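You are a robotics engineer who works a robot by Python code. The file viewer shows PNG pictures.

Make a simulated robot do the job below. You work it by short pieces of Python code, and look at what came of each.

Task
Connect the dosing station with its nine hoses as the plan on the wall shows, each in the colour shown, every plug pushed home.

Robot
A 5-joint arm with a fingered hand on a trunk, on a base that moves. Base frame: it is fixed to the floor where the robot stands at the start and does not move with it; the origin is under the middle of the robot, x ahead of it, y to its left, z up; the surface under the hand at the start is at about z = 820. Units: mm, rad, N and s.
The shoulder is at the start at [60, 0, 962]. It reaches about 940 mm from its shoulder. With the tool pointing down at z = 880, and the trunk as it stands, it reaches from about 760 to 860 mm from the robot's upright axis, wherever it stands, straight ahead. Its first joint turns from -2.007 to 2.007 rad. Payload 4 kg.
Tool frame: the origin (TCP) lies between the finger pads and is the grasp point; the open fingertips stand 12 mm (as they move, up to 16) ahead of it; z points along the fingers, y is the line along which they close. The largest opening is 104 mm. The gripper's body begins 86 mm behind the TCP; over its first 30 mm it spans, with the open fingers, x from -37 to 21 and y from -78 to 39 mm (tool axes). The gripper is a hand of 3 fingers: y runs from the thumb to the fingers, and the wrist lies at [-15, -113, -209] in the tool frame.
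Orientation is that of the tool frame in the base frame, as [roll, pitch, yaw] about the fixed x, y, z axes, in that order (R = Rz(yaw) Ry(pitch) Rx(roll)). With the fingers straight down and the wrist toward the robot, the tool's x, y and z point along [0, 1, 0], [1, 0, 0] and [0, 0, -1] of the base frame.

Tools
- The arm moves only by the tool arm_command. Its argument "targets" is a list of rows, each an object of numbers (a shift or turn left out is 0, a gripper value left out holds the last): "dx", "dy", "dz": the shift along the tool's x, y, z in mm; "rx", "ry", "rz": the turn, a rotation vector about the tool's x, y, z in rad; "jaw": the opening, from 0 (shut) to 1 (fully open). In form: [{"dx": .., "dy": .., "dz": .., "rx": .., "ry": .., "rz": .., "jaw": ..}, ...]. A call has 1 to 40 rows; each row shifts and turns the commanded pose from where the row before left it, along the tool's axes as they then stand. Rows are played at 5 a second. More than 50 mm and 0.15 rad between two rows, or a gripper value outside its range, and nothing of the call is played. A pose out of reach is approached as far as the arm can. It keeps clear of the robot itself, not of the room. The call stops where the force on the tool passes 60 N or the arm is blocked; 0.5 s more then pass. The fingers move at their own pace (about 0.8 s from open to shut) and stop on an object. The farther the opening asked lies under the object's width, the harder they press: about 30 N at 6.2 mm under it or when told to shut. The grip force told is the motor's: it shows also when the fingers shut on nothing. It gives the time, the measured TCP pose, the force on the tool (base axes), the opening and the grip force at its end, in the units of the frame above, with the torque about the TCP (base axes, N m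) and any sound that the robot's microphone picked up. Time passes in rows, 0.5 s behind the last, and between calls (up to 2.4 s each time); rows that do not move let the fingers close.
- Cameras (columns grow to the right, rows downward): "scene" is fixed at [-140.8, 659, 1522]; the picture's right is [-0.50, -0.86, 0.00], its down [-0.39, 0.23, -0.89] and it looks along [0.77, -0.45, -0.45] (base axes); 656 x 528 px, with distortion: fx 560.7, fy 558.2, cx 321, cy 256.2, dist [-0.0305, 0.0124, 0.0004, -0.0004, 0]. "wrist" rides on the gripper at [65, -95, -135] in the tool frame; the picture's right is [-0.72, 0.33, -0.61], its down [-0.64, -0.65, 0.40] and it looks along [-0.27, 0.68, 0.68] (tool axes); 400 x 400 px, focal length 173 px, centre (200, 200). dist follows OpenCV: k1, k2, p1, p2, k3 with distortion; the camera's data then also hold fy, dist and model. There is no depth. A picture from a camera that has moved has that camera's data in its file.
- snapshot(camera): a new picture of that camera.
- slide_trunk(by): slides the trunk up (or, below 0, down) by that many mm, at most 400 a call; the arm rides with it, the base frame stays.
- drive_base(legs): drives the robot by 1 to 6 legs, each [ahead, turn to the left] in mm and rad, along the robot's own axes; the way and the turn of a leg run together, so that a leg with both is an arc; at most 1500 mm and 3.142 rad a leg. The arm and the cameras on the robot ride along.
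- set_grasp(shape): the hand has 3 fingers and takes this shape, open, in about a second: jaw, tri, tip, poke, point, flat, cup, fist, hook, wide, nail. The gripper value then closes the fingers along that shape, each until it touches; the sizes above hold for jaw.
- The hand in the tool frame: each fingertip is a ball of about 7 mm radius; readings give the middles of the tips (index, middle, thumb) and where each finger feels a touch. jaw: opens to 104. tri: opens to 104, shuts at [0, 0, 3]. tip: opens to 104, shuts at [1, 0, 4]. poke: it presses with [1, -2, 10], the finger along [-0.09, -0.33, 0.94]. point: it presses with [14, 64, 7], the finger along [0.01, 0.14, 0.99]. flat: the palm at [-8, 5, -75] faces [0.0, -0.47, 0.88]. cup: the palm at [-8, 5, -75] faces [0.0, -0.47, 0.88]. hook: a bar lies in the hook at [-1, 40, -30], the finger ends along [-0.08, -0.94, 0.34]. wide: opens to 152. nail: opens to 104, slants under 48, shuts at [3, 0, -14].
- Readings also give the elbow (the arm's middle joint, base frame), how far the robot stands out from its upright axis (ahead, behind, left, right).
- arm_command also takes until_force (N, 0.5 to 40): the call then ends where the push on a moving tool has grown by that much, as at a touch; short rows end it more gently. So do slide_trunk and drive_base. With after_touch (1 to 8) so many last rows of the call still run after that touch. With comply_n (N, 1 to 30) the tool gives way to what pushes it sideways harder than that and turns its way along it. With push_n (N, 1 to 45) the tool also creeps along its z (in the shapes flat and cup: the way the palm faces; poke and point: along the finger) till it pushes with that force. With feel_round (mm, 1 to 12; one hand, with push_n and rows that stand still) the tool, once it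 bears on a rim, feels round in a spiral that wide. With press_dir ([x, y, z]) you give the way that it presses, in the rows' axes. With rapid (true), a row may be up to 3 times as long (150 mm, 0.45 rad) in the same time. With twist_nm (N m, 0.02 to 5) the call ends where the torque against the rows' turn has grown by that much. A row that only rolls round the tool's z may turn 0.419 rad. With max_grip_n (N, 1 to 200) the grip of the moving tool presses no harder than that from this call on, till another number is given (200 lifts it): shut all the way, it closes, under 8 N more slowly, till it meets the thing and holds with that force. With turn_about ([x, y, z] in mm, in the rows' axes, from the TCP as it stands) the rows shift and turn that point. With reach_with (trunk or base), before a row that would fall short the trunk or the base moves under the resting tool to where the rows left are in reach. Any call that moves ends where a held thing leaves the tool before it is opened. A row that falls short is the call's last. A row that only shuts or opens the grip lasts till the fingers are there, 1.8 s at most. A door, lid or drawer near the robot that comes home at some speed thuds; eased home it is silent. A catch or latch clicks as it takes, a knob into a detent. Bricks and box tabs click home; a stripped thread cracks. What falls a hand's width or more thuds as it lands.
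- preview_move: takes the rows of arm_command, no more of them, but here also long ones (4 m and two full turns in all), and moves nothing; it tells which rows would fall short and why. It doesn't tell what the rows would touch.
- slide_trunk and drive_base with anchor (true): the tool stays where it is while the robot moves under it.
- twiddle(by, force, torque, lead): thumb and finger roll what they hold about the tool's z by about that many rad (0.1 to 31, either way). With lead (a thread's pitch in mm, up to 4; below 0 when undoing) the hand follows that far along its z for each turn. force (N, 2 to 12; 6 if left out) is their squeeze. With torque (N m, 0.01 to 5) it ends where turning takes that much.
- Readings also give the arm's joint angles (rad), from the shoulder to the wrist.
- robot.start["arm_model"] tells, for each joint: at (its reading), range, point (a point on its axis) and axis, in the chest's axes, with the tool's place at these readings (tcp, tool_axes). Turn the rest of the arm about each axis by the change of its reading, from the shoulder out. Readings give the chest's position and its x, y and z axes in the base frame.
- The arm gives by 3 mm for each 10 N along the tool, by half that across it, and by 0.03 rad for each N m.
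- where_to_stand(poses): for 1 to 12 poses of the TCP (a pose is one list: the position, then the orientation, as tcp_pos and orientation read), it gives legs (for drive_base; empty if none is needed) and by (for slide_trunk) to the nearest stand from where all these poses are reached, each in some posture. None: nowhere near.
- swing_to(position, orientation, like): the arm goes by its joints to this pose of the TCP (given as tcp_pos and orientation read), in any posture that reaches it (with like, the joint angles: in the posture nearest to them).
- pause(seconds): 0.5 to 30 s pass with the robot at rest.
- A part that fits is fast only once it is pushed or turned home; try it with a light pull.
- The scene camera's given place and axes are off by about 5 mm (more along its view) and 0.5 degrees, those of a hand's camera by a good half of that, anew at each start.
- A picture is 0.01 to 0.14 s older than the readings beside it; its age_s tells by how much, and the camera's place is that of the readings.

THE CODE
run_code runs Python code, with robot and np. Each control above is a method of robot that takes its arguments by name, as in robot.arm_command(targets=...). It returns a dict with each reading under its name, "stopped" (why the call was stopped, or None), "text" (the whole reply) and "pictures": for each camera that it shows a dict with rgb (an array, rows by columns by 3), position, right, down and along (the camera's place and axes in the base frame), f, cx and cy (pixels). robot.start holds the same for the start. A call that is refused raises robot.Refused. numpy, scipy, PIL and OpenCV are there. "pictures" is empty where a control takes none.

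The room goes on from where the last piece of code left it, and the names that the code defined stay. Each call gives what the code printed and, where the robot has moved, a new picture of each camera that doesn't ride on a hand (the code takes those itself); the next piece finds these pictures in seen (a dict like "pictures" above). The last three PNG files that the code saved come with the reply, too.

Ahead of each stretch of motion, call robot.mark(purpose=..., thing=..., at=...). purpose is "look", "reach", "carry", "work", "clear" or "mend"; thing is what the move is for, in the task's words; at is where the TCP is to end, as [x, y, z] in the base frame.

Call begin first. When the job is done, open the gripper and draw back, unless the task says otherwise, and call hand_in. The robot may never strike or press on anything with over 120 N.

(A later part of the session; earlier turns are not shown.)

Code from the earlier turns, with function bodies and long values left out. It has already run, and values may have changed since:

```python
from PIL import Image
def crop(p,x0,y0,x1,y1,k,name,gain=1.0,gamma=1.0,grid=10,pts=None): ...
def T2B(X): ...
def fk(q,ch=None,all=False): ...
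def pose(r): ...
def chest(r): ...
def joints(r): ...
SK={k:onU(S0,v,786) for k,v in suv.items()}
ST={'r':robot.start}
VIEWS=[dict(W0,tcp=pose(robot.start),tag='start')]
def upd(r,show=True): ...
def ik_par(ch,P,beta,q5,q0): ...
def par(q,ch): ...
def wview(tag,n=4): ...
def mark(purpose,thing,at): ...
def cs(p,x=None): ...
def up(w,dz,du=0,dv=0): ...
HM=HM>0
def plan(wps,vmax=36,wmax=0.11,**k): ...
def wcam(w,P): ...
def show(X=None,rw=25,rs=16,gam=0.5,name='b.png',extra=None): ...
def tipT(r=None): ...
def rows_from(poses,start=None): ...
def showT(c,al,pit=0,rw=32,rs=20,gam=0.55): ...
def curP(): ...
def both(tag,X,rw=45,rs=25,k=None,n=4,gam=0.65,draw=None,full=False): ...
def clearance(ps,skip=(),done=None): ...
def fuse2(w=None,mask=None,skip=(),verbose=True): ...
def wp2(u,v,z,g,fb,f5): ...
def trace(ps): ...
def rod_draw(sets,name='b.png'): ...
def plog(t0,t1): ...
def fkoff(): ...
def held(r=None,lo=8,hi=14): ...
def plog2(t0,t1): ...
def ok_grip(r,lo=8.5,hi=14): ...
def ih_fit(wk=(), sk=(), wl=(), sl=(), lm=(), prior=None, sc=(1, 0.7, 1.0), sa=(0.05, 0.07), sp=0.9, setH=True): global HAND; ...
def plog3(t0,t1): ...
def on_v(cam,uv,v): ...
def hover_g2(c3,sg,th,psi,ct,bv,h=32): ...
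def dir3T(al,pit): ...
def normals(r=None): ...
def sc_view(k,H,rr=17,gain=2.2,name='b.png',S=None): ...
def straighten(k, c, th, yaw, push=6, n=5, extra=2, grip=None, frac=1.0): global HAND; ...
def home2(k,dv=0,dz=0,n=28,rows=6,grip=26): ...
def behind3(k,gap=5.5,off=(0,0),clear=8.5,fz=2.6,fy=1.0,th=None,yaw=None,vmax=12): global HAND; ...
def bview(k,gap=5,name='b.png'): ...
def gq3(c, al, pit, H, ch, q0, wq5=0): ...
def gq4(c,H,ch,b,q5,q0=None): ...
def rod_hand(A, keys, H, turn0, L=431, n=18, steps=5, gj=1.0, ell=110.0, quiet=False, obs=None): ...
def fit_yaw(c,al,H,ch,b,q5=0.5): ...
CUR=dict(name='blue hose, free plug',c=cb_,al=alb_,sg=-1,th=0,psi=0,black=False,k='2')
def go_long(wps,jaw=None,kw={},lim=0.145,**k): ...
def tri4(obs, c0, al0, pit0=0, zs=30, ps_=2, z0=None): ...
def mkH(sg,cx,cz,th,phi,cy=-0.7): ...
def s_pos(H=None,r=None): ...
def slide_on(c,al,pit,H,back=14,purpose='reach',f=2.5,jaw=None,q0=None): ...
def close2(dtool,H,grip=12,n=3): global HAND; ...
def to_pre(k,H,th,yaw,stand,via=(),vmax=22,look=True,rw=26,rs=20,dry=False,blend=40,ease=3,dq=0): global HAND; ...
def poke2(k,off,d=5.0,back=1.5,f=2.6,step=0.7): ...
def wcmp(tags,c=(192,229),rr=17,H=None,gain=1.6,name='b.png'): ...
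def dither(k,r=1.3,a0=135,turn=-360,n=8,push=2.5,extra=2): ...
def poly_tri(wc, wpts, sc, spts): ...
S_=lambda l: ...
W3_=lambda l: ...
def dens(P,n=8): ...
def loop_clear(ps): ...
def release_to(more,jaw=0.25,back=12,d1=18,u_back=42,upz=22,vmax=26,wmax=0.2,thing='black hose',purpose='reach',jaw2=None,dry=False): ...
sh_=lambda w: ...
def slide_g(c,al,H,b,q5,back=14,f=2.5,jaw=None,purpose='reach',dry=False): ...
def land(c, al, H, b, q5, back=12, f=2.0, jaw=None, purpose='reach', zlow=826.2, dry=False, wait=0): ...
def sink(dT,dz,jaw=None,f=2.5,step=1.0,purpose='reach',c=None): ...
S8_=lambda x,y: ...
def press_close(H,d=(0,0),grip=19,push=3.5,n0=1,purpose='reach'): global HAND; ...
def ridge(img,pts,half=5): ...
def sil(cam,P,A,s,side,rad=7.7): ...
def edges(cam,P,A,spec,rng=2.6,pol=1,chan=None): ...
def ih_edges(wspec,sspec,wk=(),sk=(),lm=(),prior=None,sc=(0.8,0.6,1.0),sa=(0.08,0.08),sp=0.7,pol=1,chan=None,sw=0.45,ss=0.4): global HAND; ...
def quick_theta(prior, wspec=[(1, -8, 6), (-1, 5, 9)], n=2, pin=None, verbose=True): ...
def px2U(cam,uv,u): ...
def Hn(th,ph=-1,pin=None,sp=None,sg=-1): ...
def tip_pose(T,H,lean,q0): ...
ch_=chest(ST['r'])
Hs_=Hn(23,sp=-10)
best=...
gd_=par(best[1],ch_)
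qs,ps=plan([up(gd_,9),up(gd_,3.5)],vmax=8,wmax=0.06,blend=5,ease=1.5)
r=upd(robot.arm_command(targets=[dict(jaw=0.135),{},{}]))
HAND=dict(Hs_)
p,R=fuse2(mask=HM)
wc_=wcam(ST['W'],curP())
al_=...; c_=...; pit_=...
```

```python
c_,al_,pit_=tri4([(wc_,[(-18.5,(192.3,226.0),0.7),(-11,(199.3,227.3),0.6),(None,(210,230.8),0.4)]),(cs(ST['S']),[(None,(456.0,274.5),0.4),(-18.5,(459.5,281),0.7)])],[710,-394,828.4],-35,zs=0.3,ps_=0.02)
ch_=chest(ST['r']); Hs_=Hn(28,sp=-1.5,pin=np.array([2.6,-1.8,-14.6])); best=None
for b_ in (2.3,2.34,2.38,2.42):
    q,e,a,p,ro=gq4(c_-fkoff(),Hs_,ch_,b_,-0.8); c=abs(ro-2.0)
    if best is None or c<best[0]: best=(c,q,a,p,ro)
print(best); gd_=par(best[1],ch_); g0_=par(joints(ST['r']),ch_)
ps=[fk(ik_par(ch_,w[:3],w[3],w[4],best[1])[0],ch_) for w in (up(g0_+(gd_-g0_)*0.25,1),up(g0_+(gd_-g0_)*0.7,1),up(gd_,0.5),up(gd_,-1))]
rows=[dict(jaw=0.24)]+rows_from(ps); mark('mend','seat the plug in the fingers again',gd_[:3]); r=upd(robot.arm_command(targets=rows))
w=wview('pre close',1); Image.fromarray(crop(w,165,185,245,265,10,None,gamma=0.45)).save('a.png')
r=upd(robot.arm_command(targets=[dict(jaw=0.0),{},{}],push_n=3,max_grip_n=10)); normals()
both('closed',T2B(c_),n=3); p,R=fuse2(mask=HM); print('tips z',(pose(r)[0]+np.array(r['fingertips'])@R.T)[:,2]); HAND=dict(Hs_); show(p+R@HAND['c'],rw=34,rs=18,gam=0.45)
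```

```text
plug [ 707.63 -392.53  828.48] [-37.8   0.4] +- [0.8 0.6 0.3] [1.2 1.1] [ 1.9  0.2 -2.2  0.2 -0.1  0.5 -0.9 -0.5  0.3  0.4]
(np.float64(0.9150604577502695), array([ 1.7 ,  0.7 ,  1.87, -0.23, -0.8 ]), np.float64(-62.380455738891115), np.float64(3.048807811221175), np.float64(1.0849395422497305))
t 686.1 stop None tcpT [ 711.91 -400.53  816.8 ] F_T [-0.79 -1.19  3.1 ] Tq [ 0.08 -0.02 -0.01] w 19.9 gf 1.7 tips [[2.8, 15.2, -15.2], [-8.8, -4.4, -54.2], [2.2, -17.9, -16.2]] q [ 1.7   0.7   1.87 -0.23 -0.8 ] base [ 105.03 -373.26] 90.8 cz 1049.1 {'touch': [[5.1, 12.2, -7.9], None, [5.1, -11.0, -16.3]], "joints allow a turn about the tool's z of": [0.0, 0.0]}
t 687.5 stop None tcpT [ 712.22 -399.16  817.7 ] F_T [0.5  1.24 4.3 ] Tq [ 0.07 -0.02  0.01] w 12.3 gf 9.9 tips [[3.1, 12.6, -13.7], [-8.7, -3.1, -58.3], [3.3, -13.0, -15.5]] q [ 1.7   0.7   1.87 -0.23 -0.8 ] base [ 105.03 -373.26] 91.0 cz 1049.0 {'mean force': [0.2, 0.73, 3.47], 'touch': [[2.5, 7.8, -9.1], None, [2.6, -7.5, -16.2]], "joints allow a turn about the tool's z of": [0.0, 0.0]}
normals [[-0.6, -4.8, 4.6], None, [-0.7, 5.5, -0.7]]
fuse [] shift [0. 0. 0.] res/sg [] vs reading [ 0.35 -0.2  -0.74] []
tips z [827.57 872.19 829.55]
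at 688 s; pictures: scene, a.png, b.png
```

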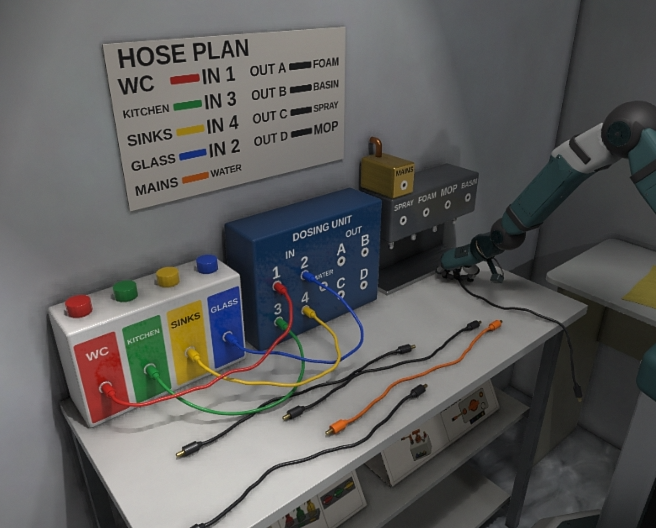

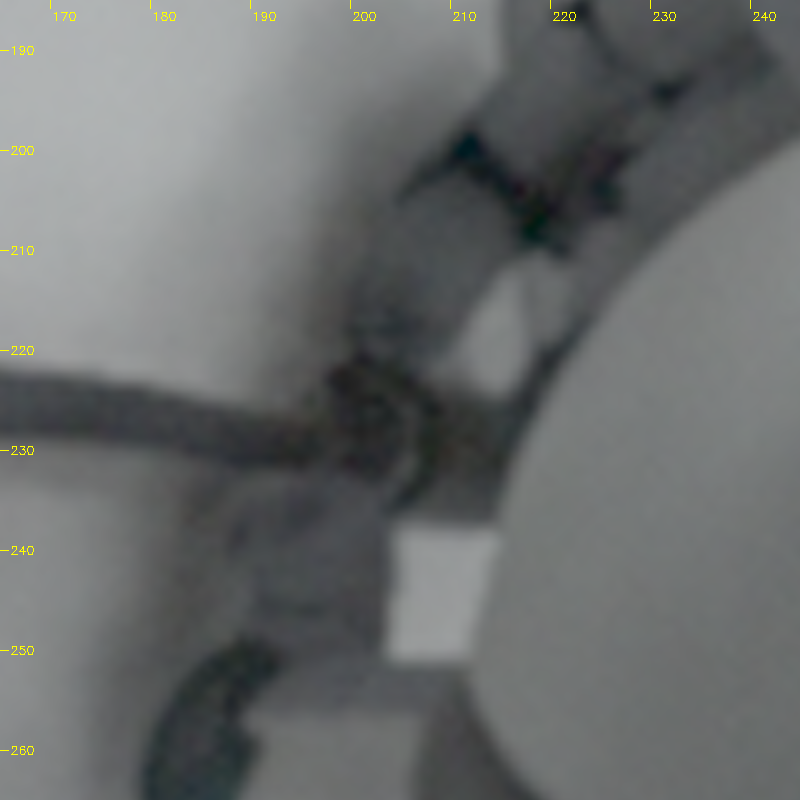

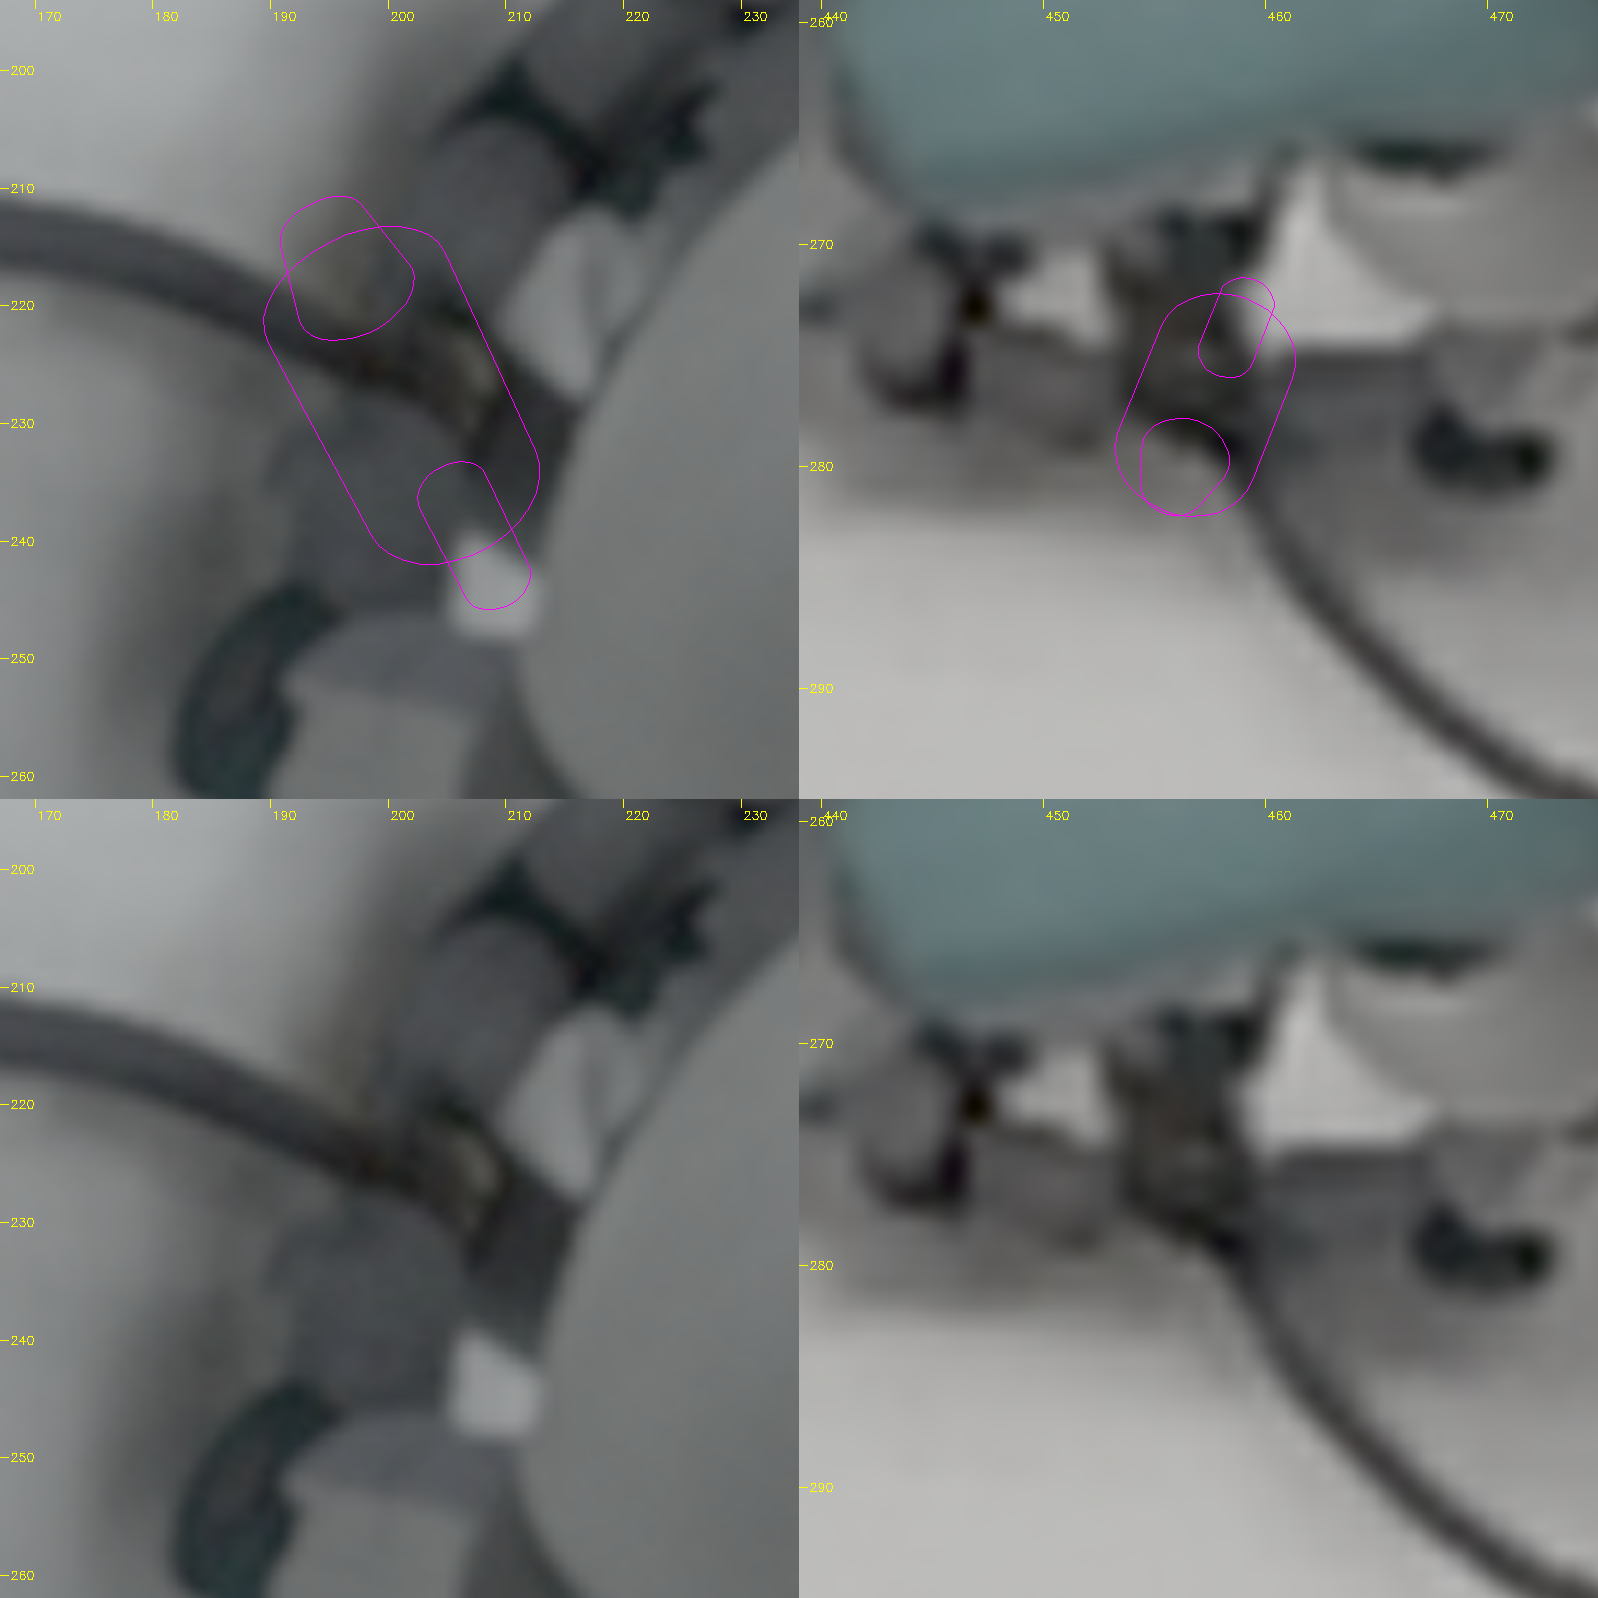

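```python
CUR.update(name='black hose for OUT D, first plug',k='D')
HI=Hn(24,ph=3,sp=-9.5,pin=np.array([2.8,-0.6,-14.6])); HAND=dict(HI); g0_=par(joints(ST['r']),chest(ST['r']))
via_=[up(g0_,22,-6,6),lambda g:wp2(690,-330,862,g,0.6,0.6),lambda g:wp2(690,-200,870,g,0.95,0.95)]
to_pre('D',HI,18,0,26,via=via_,dry=True)
r=to_pre('D',HI,18,0,26,via=via_,vmax=20,ease=3,look=False,rw=34,rs=18)
```

```text
[ 1.23  0.81  1.3   0.77 -1.39] in {'dos': (9.3, 3)}
17 {}
[[712, -398, 821, -58, 7], [704, -381, 842, -53, 7], [696, -350, 854, -41, 5], [691, -309, 863, -29, 1], [690, -266, 866, -21, -1], [691, -222, 869, -13, -4], [697, -179, 871, -7, -6], [708, -140, 872, -3, -6], [713, -124, 873, -1, -7]]
[ 1.23  0.81  1.3   0.77 -1.39] in {'dos': (9.3, 3)}
19 {}
t 691.6 stop None tcpT [ 713.   -124.14  868.6 ] F_T [-1.67 -0.35 -0.5 ] Tq [0.04 0.01 0.01] w 11.0 gf 4.8 tips [[3.3, 12.3, -14.1], [-8.8, -3.4, -56.7], [1.9, -12.8, -15.6]] q [ 1.23  0.82  1.3   0.75 -1.39] base [ 105.03 -373.26] 90.8 cz 1049.0 {'touch': [[1.1, 7.5, -14.4], None, [2.3, -7.5, -15.3]], "joints allow a turn about the tool's z of": [0.0, -0.524]}
  err [-0.19 -0.56 -4.07]
normals [[-2.2, -4.8, -0.3], None, [0.4, 5.3, 0.3]]
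fuse ['B', 'GLASS', '3'] shift [ 0.22  0.26 -0.16] res/sg [ 0.2 -0.1 -0.3  0.3 -0.2 -0. ] vs reading [ 0.71  0.57 -0.39] [('GLASS', [1.0, 0.3], 18.6), ('3', [0.2, 0.3], 8.9)]
true tip-socket [-28.1   -0.15  -4.67]
at 692 s; pictures: scene, b.png
```

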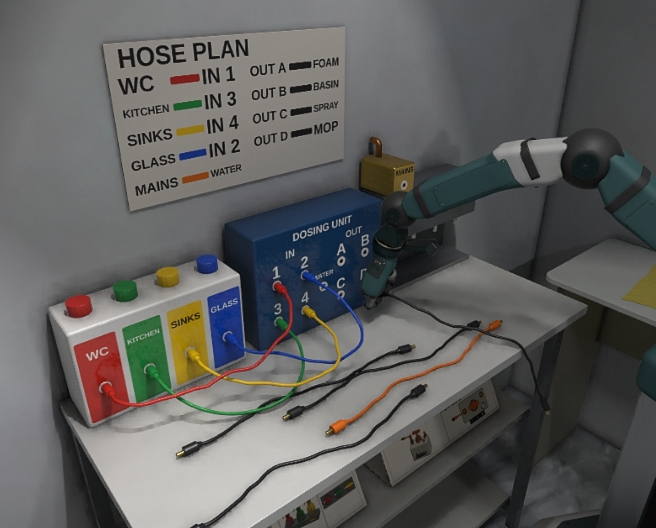

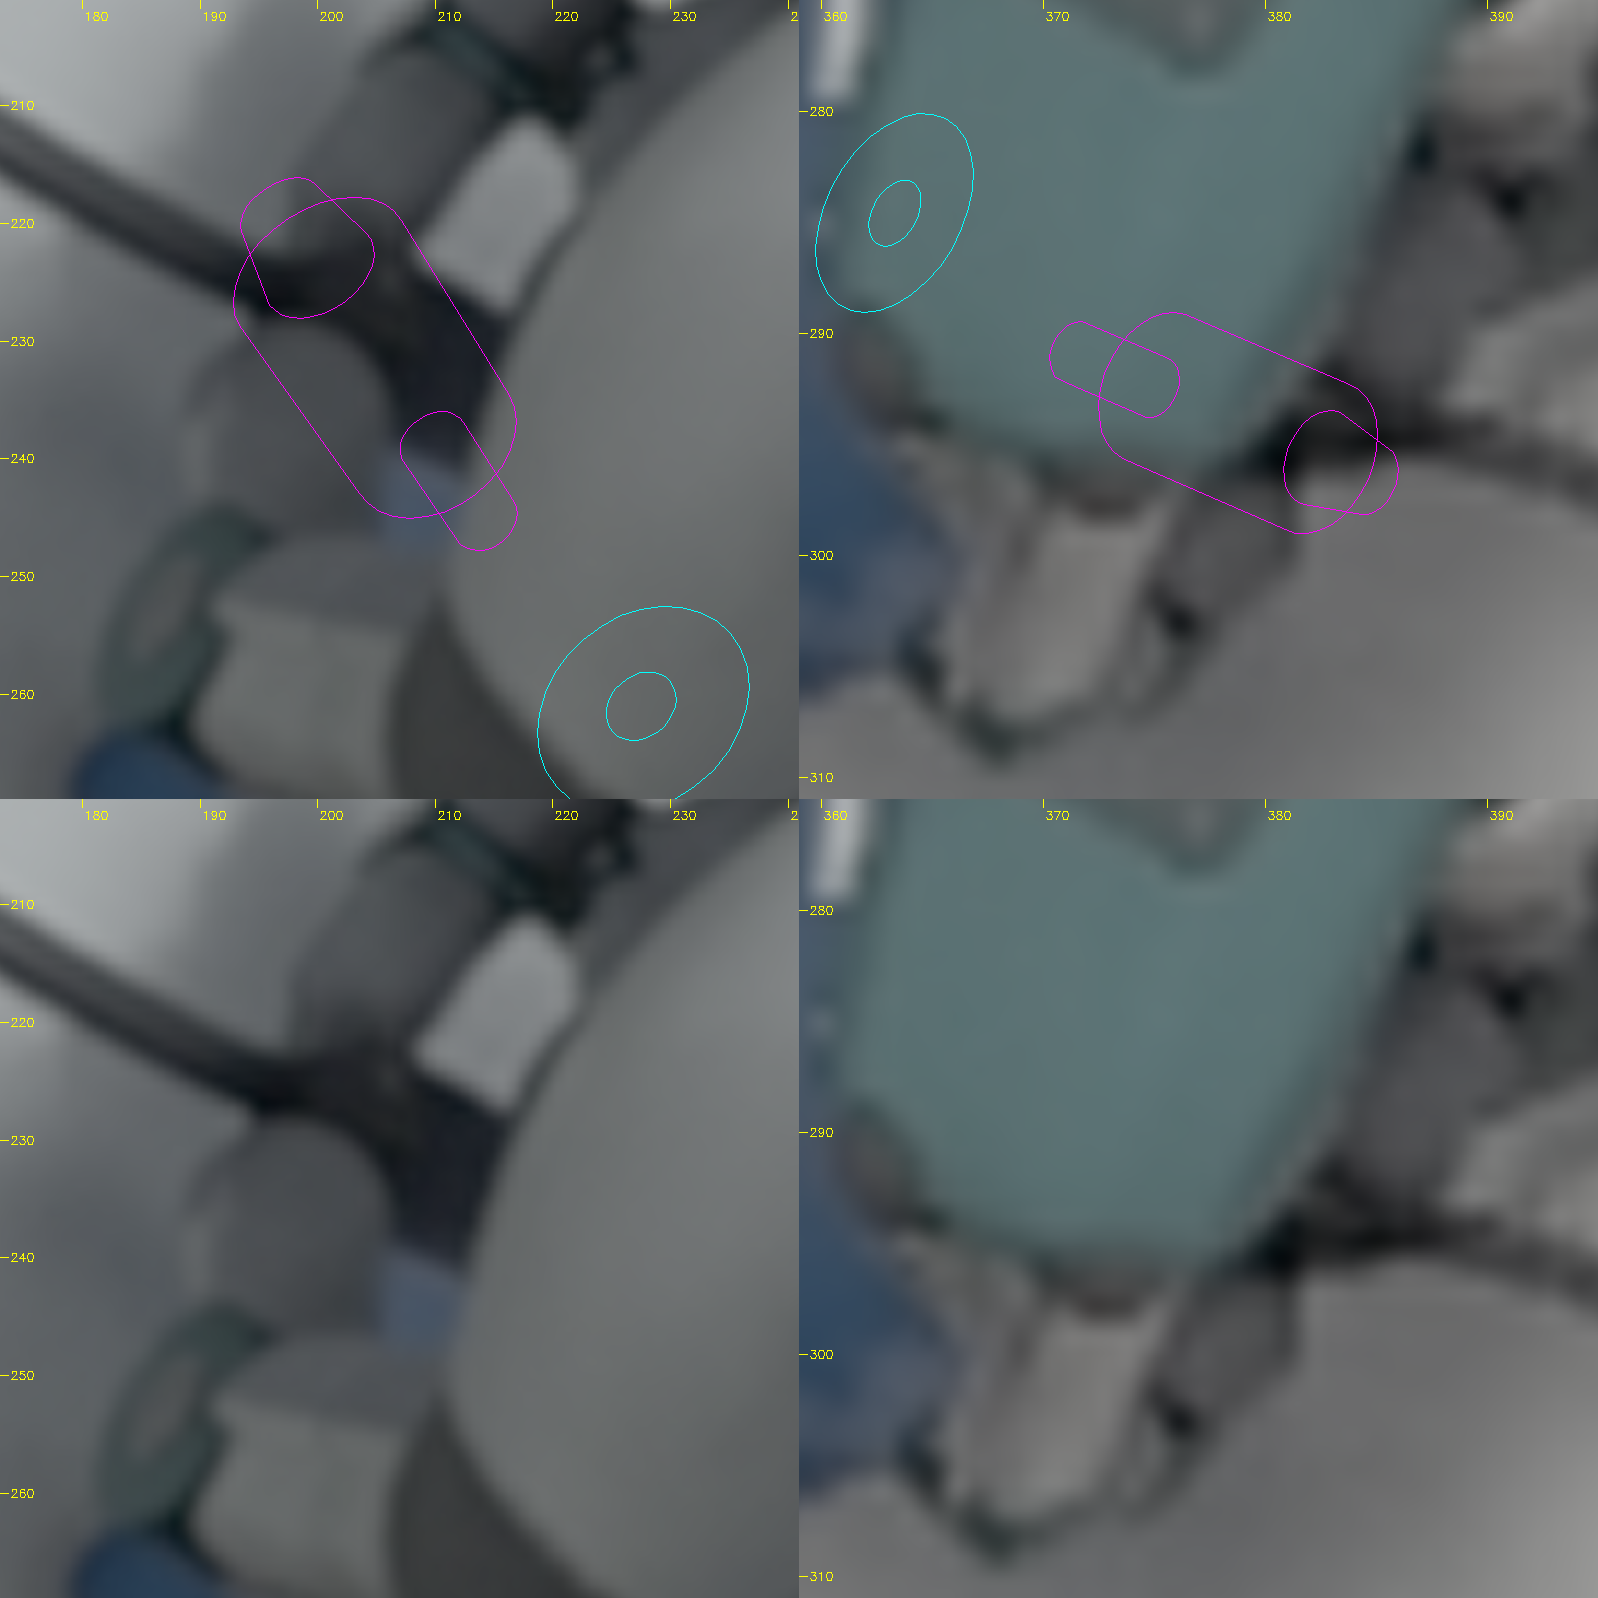

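```python
v=[v for v in VIEWS if v['tag']=='closed'][-1]; wc0_=wcam(v,v['P'])
both('pre D',T2B(SK['D']),n=12); fuse2()
a=crop(v,185,208,225,248,20,None,gamma=0.35,grid=5)[:799,:799]; b=crop(ST['W'],185,208,225,248,20,None,gamma=0.35,grid=5)[:799,:799]
c=crop(v['scene'],445,264,469,288,33.3,None,gamma=0.35,grid=5)[:799,:799]; d=crop(ST['S'],372,282,396,306,33.3,None,gamma=0.35,grid=5)[:799,:799]
Image.fromarray(np.vstack([np.hstack([a,b]),np.hstack([c,d])])).save('b.png')
```

```text
fuse ['B', 'GLASS', '3'] shift [ 0.32  0.29 -0.16] res/sg [ 0.2 -0.1 -0.2  0.6 -0.2 -0.2] vs reading [ 0.8   0.6  -0.39] [('GLASS', [1.9, -0.0], 18.0), ('3', [0.3, 0.2], 8.8)]
at 692 s; pictures: b.png
```

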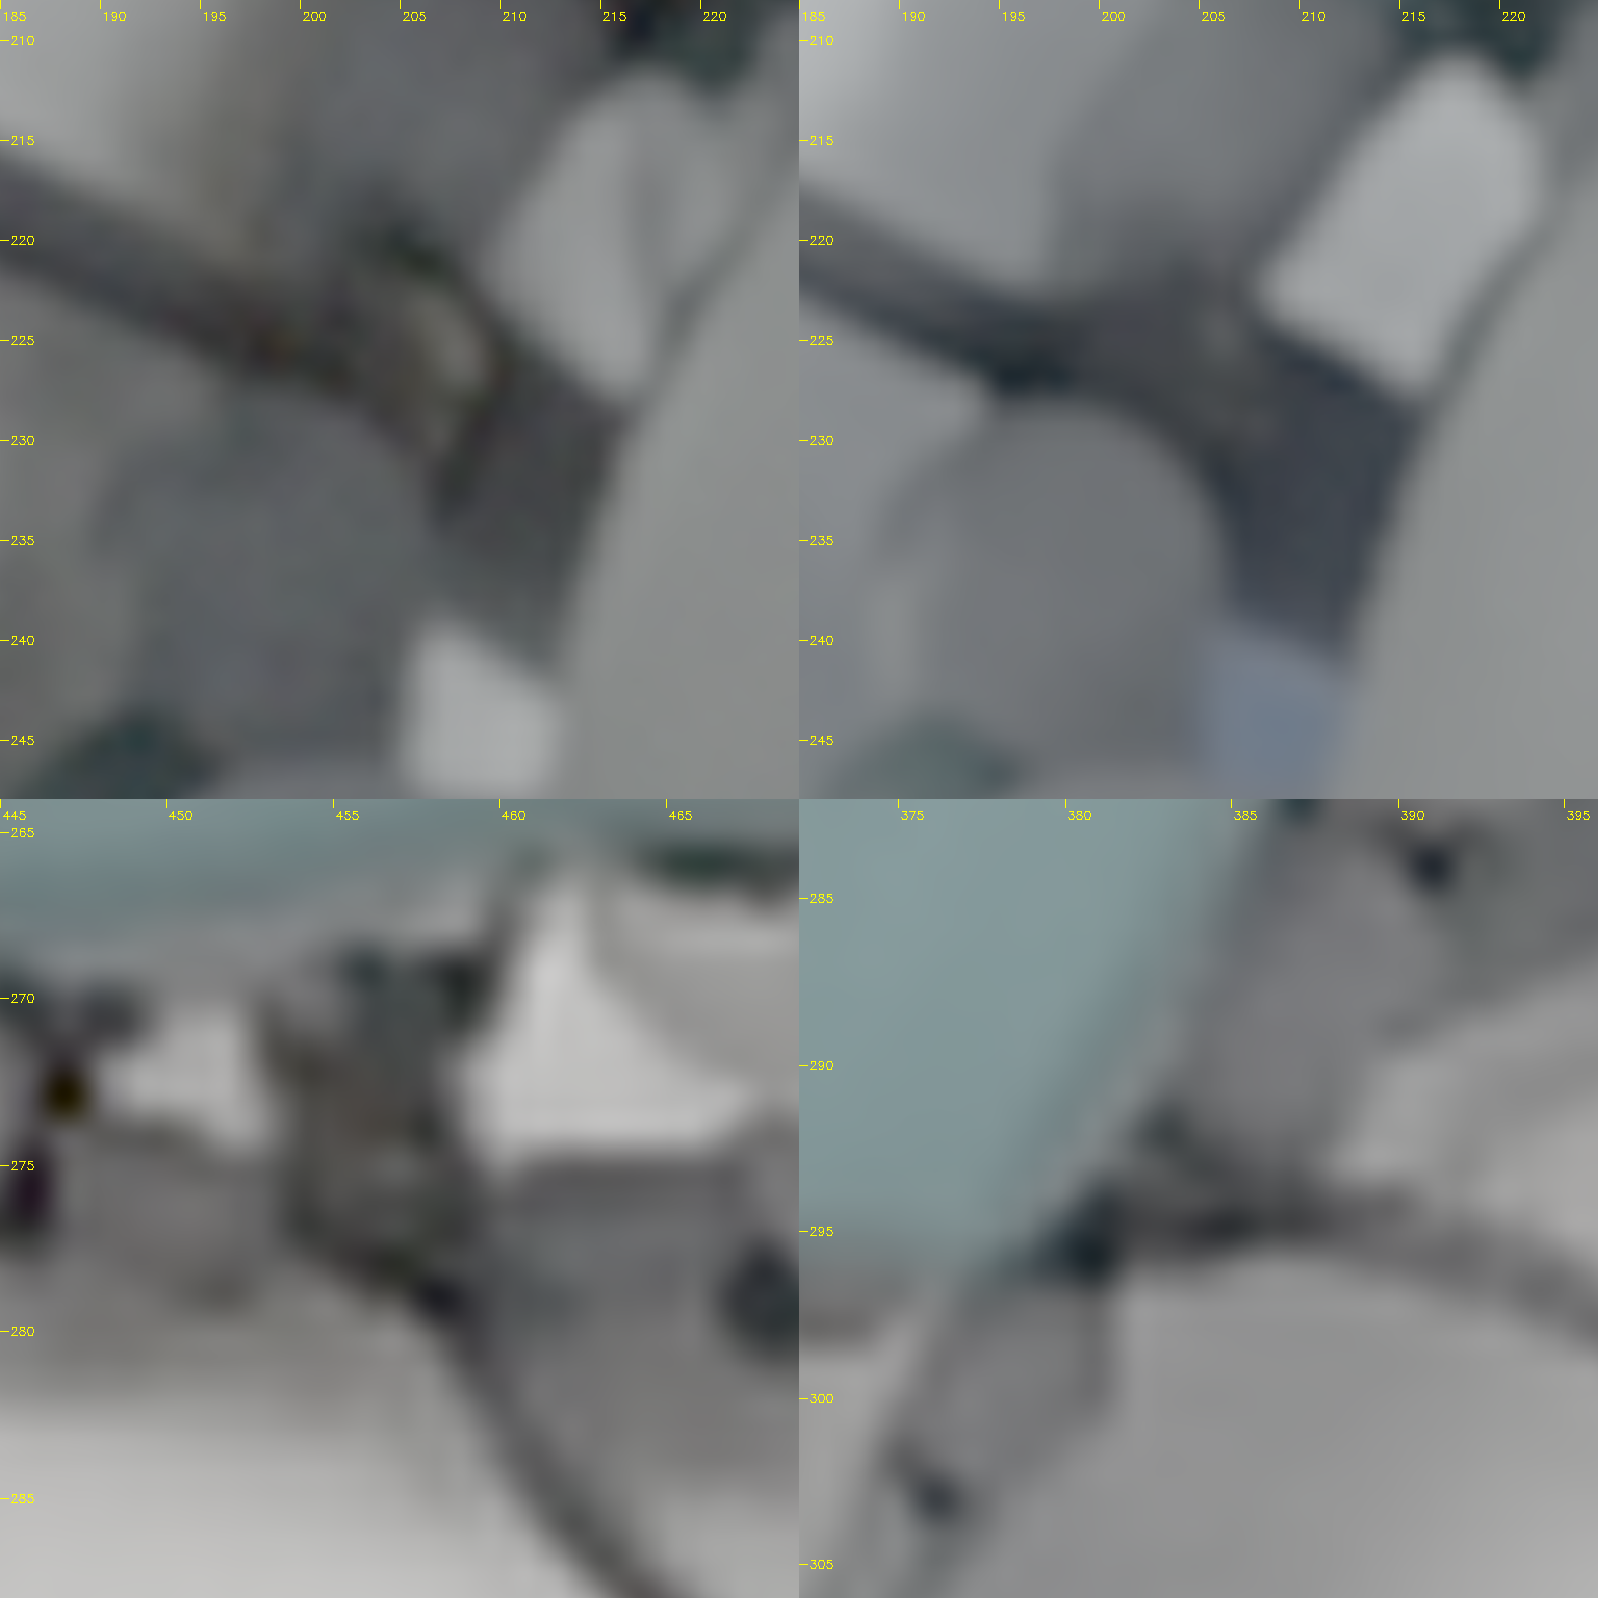

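```python
c_,al_,pit_=tri4([(wc0_,[(-18.5,(198.7,224.3),0.8),(-11,(203.8,226.7),0.8),(None,(212.3,233.3),0.3)]),(cs(v['scene']),[(None,(455.8,272.5),0.4),(None,(456.3,276),0.5),(-18.5,(457.8,278.5),0.8)])],[714,-402,828.4],-40,zs=0.5,ps_=0.05)
p0_,R0_=v['P']; a_=R0_.T@dir3T(al_,pit_); print('then',R0_.T@(T2B(c_)-p0_),np.degrees(np.arcsin(a_[1:])))
H0_=dict(c=R0_.T@(T2B(c_)-p0_),a=a_); HAND=dict(H0_)
HI=ih_fit(wk=[(-18.5,(196.7,224.9),0.7),(-11,(202.7,227.2),0.7)],wl=[((211.2,232.8),0.3),((213.3,233.8),0.3)],sk=[(-18.5,(386,294.4),0.6)],sl=[((382.5,294.3),0.5)],prior=H0_,sc=(1.5,1.5,2),sa=(0.1,0.2))
p,R=curP(); show(p+R@(HAND['c']),rw=28,rs=16,gam=0.4); print(tipT())
```

```text
plug [ 717.89 -399.42  829.12] [-37.4   2.6] +- [1.4 1.  0.4] [1.7 2.4] [ 0.6  0.2 -1.4  0.2 -0.7  2.6  0.  -0.5 -0.2  1.4  0.9]
then [-8.56  4.38 -9.16] [23.84 25.12]
c [ -7.68   2.57 -10.82] yaw 24.4 theta 19.7 tip [-27.14  12.06  -3.07] +- [1.7  2.62] pose shift [-0.62 -0.8   0.27] res [ 0.6 -1.2 -0.8 -0.1 -0.6 -0.7 -0.9  0.3  1.   0.2 -1.6  0.2 -1.7  0.1  0.3 -0.1  0.2]
(array([ 740.92, -107.39,  870.72]), array([ 18.56, -15.69]))
at 692 s; pictures: b.png
```

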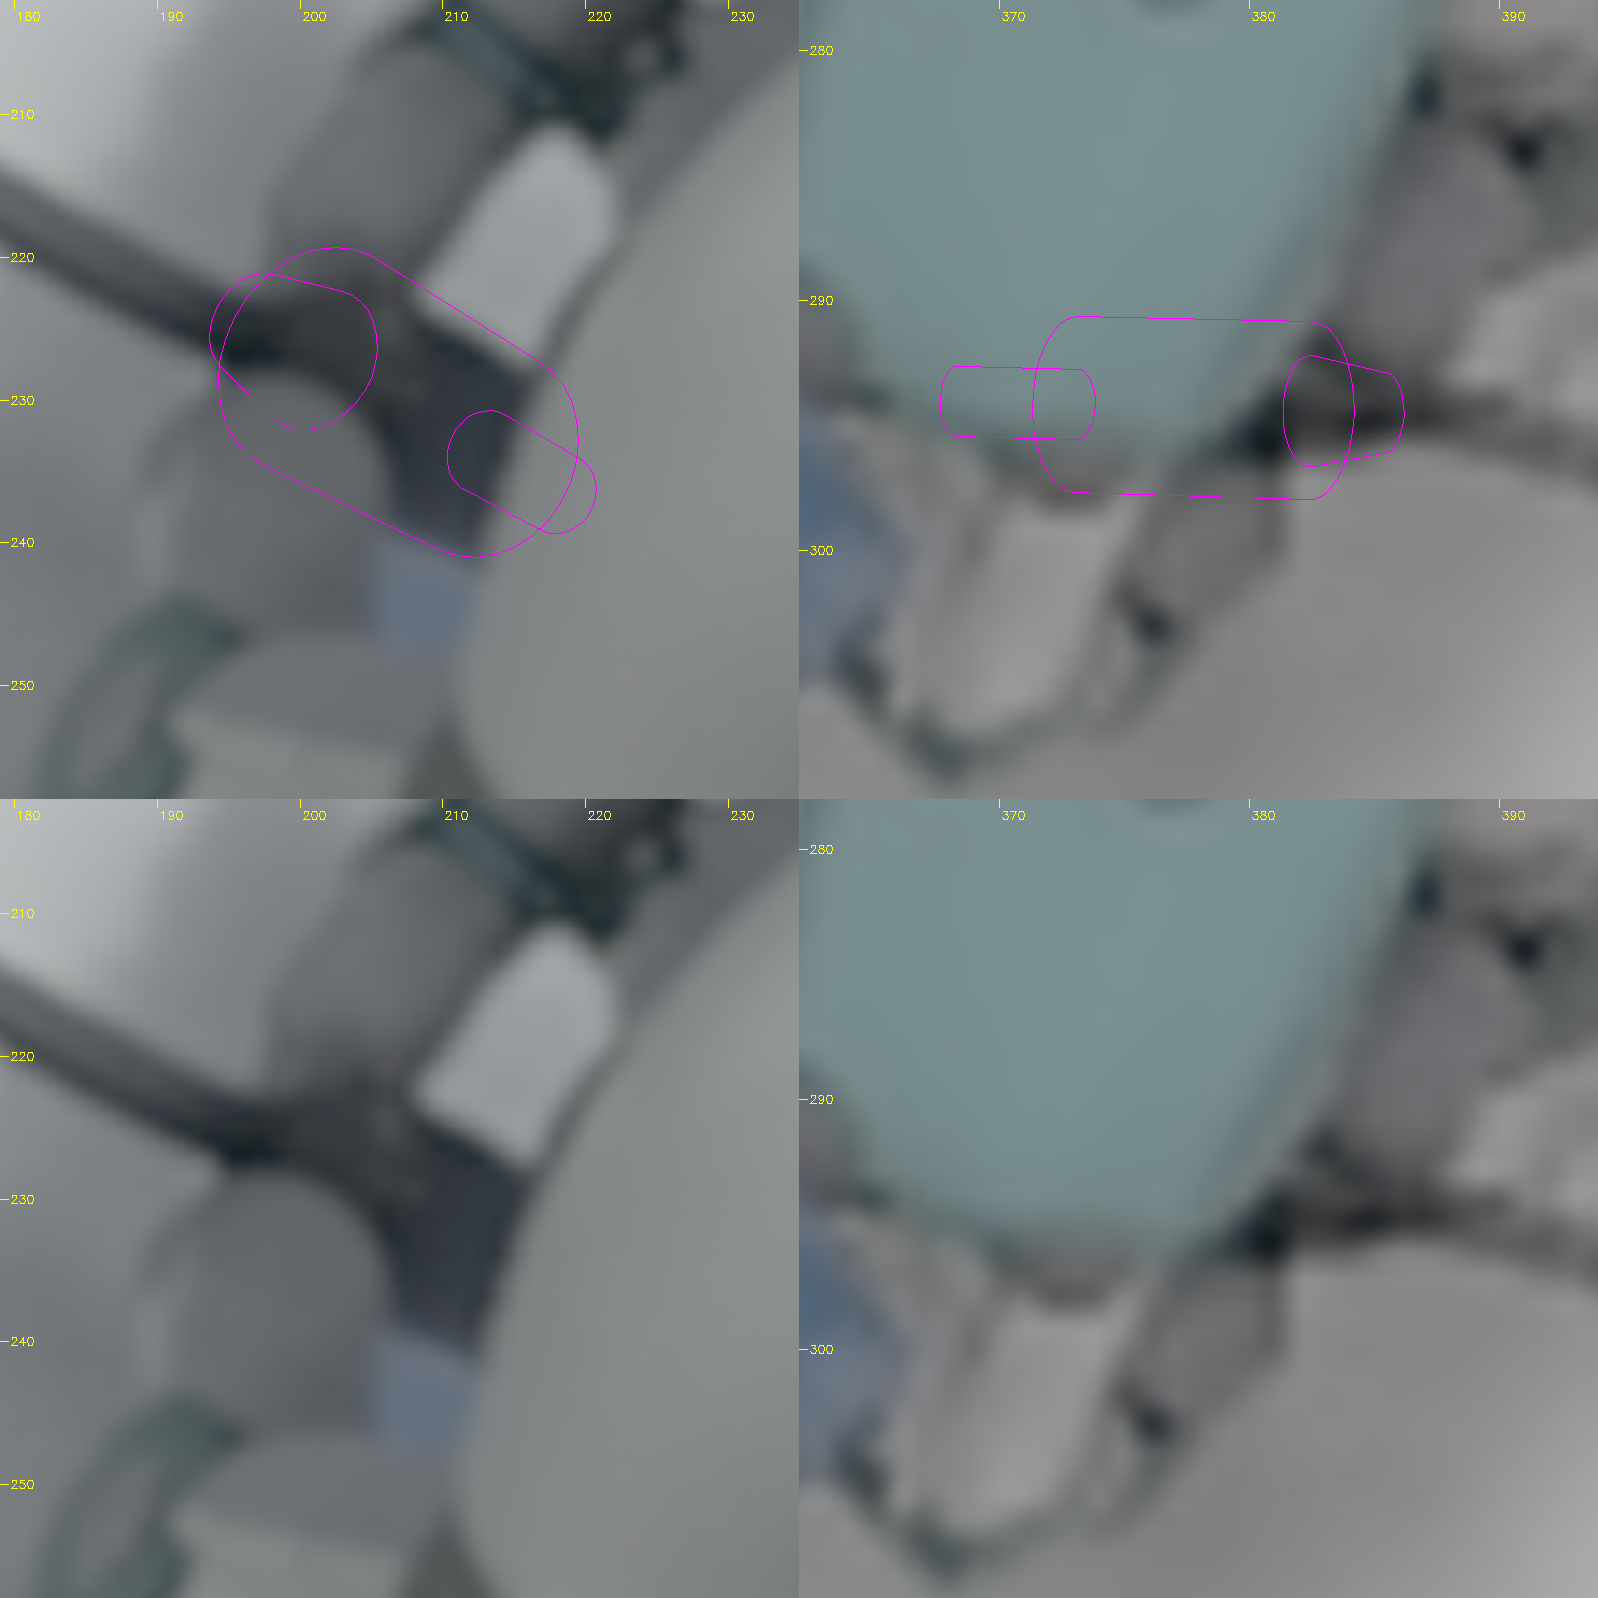

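```python
g0_=par(joints(ST['r']),chest(ST['r'])); g1_=g0_.copy(); g1_[4]-=0.72; g1_[3]+=0.05; g1_=up(g1_,6,-4)
qs,ps=plan([g1_],wmax=0.13,ease=1.5); print(len(ps),clearance(ps)); trace(ps)
mark('look',CUR['name'],g1_[:3]); r=upd(robot.arm_command(targets=rows_from(ps))); normals()
both('pin',pose(r)[0],n=6); fuse2(); p,R=curP(); show(p+R@(HAND['c']+6*HAND['a']),rw=28,rs=18,gam=0.5)
```

```text
7 {}
[[713, -124, 869, 21, -16], [713, -124, 870, 28, -16], [712, -124, 871, 34, -17], [711, -124, 872, 41, -18], [711, -124, 873, 47, -19], [710, -124, 874, 54, -21], [710, -124, 875, 57, -21]]
t 693.7 stop None tcpT [ 709.23 -124.97  876.8 ] F_T [-1.   -0.55  0.3 ] Tq [ 0.02  0.03 -0.01] w 10.9 gf 4.3 tips [[3.3, 12.3, -14.1], [-8.9, -2.1, -55.5], [2.6, -14.0, -15.3]] q [ 1.22  0.77  1.39  0.78 -2.11] base [ 105.03 -373.26] 90.8 cz 1049.0 {'touch': [[0.8, 7.4, -12.8], None, [1.5, -7.9, -15.1]], "joints allow a turn about the tool's z of": [0.0, 0.0]}
normals [[-2.5, -4.9, 1.3], None, [-1.1, 6.1, 0.2]]
fuse ['A', 'B', 'C', 'D'] shift [-0.15  0.86 -0.  ] res/sg [ 0.   0.5  0.3 -0.2 -2.4 -1.6  1.3  0.6] vs reading [-0.08  0.91 -1.89] []
at 694 s; pictures: scene, b.png
```

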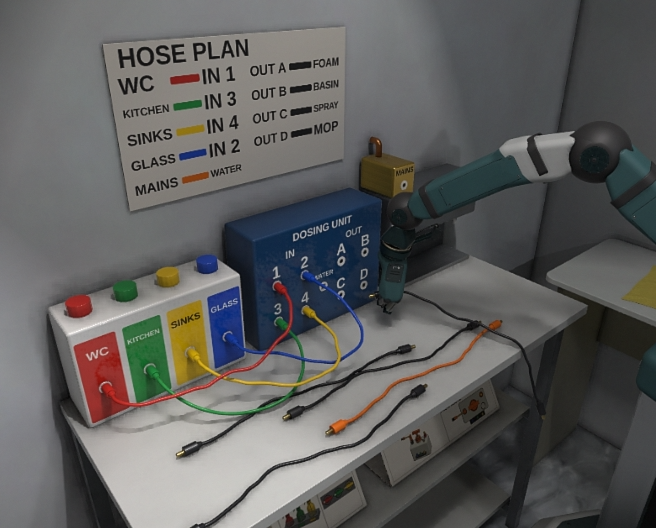

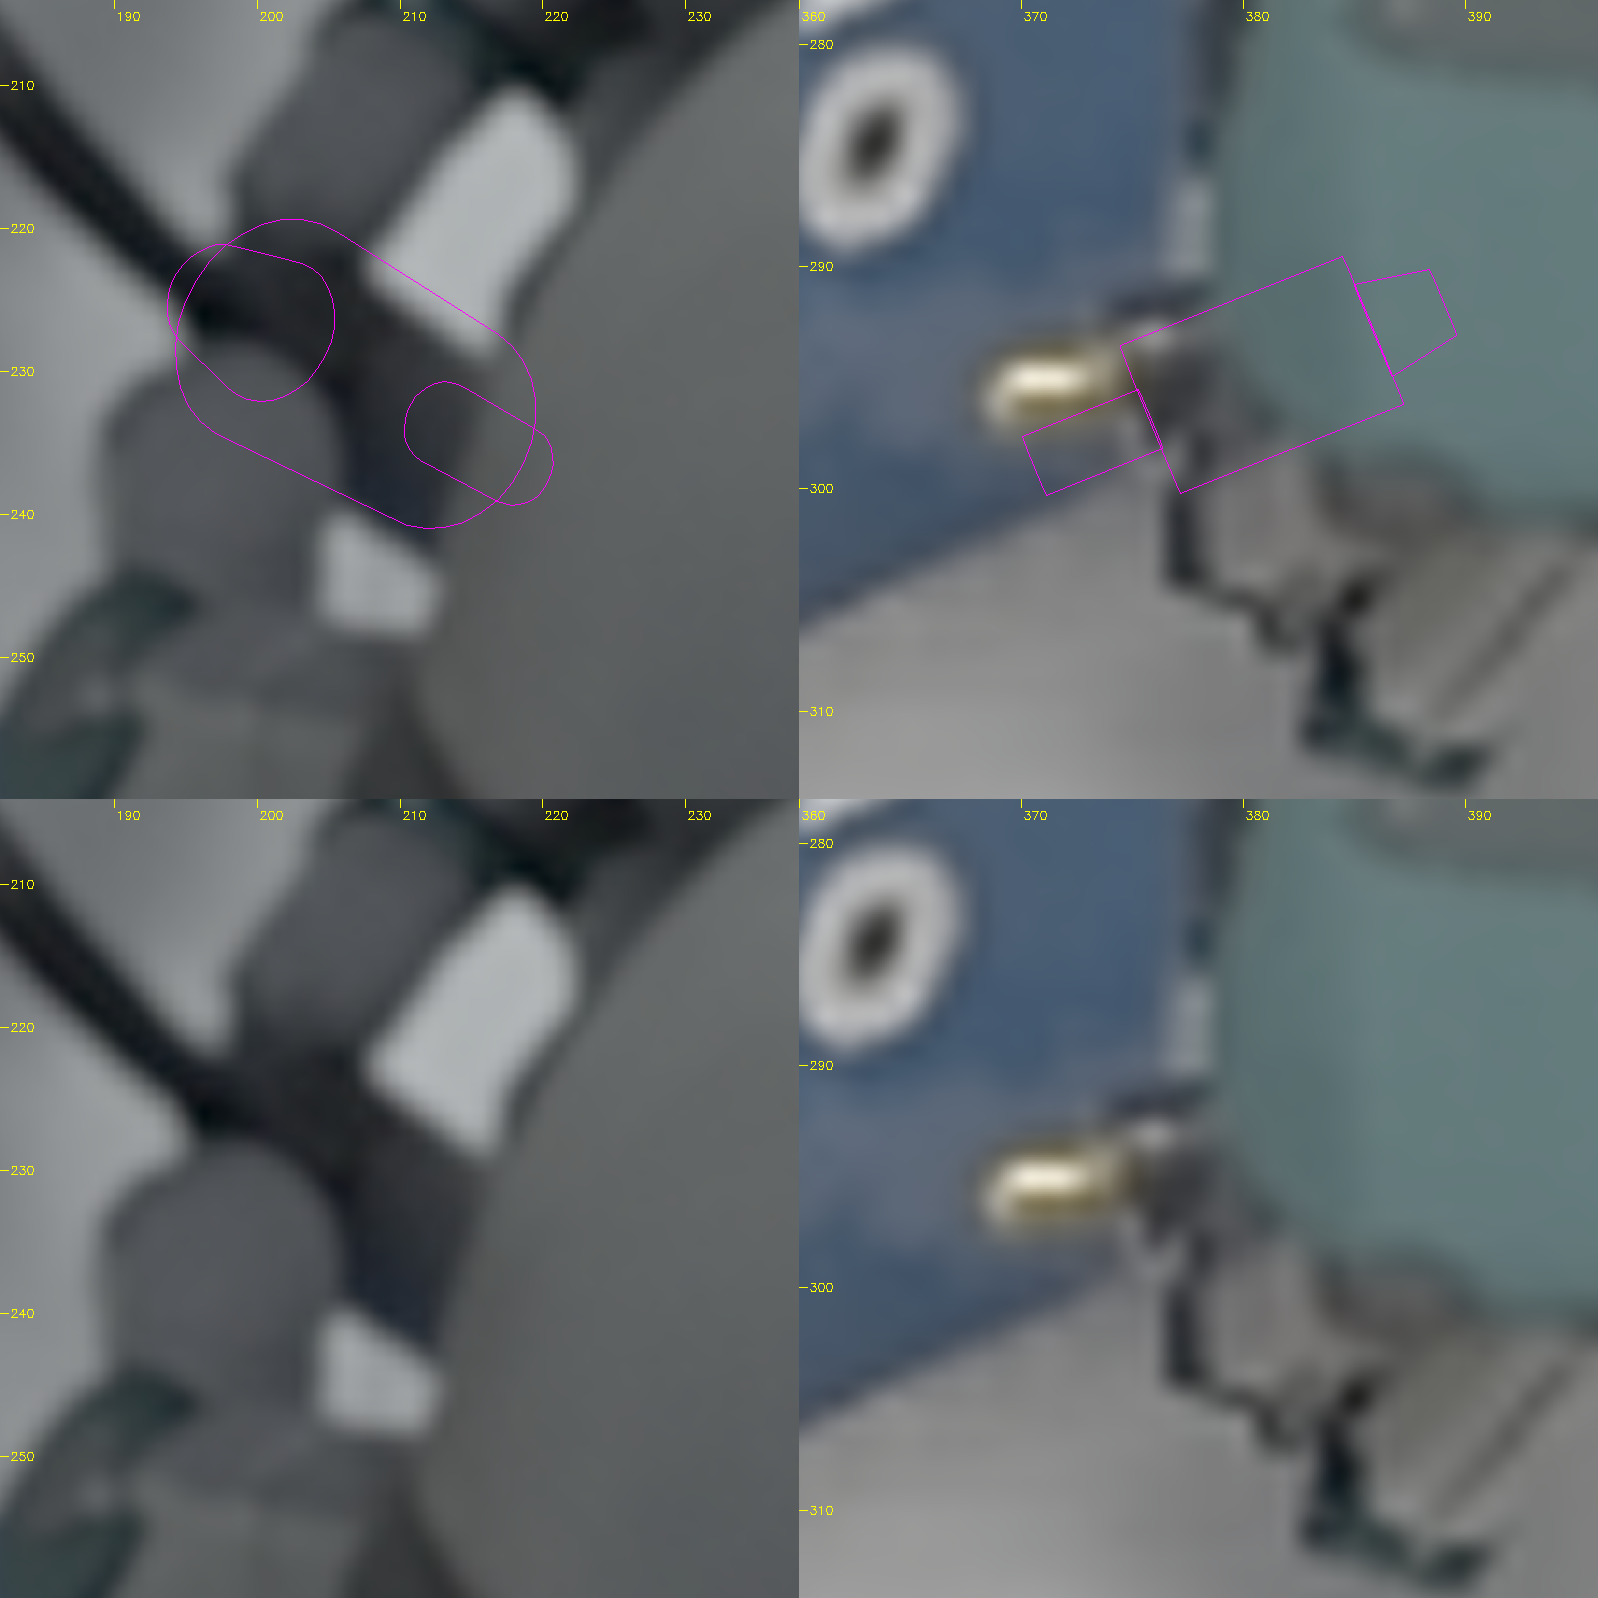

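```python
both('pin',pose(ST['r'])[0],n=12); fuse2(skip=('C',))
HAND=mkH(-1,-8.5,-12.5,14,13,cy=0.5)
HI=ih_edges([(1,-2,5),(-1,1,6)],[],wk=[(-18.5,(196.8,224.0),0.9)],sk=[(23,(368.3,295.8),0.3),(11,(374.6,294.8),0.4)],prior=HAND,sc=(2,2,2.5),sa=(0.2,0.2))
```

```text
fuse ['A', 'B', 'D'] shift [ 0.08  1.11 -0.1 ] res/sg [-0.1  0.1 -0.1 -0.2  0.7  0.2] vs reading [ 0.15  1.15 -2.  ] []
c [-10.48   1.78 -10.58] yaw 12.1 theta 11.2 tip [-32.52   6.61  -6.13] +- [0.86 1.51] shift [ 0.29  0.3  -0.   -0.22  0.  ] res [-1.   0.6  0.8 -0.1 -0.2  0.4  0.4 -0.  -0.6  0.   0.1 -0.1 -0.   0.2 -0.6 -0.1  0.3  0.4  0.1  2.3 -0.4 -0.6  0.5]
true tip-socket [-45.    24.88   0.09]
at 694 s; pictures: b.png
```

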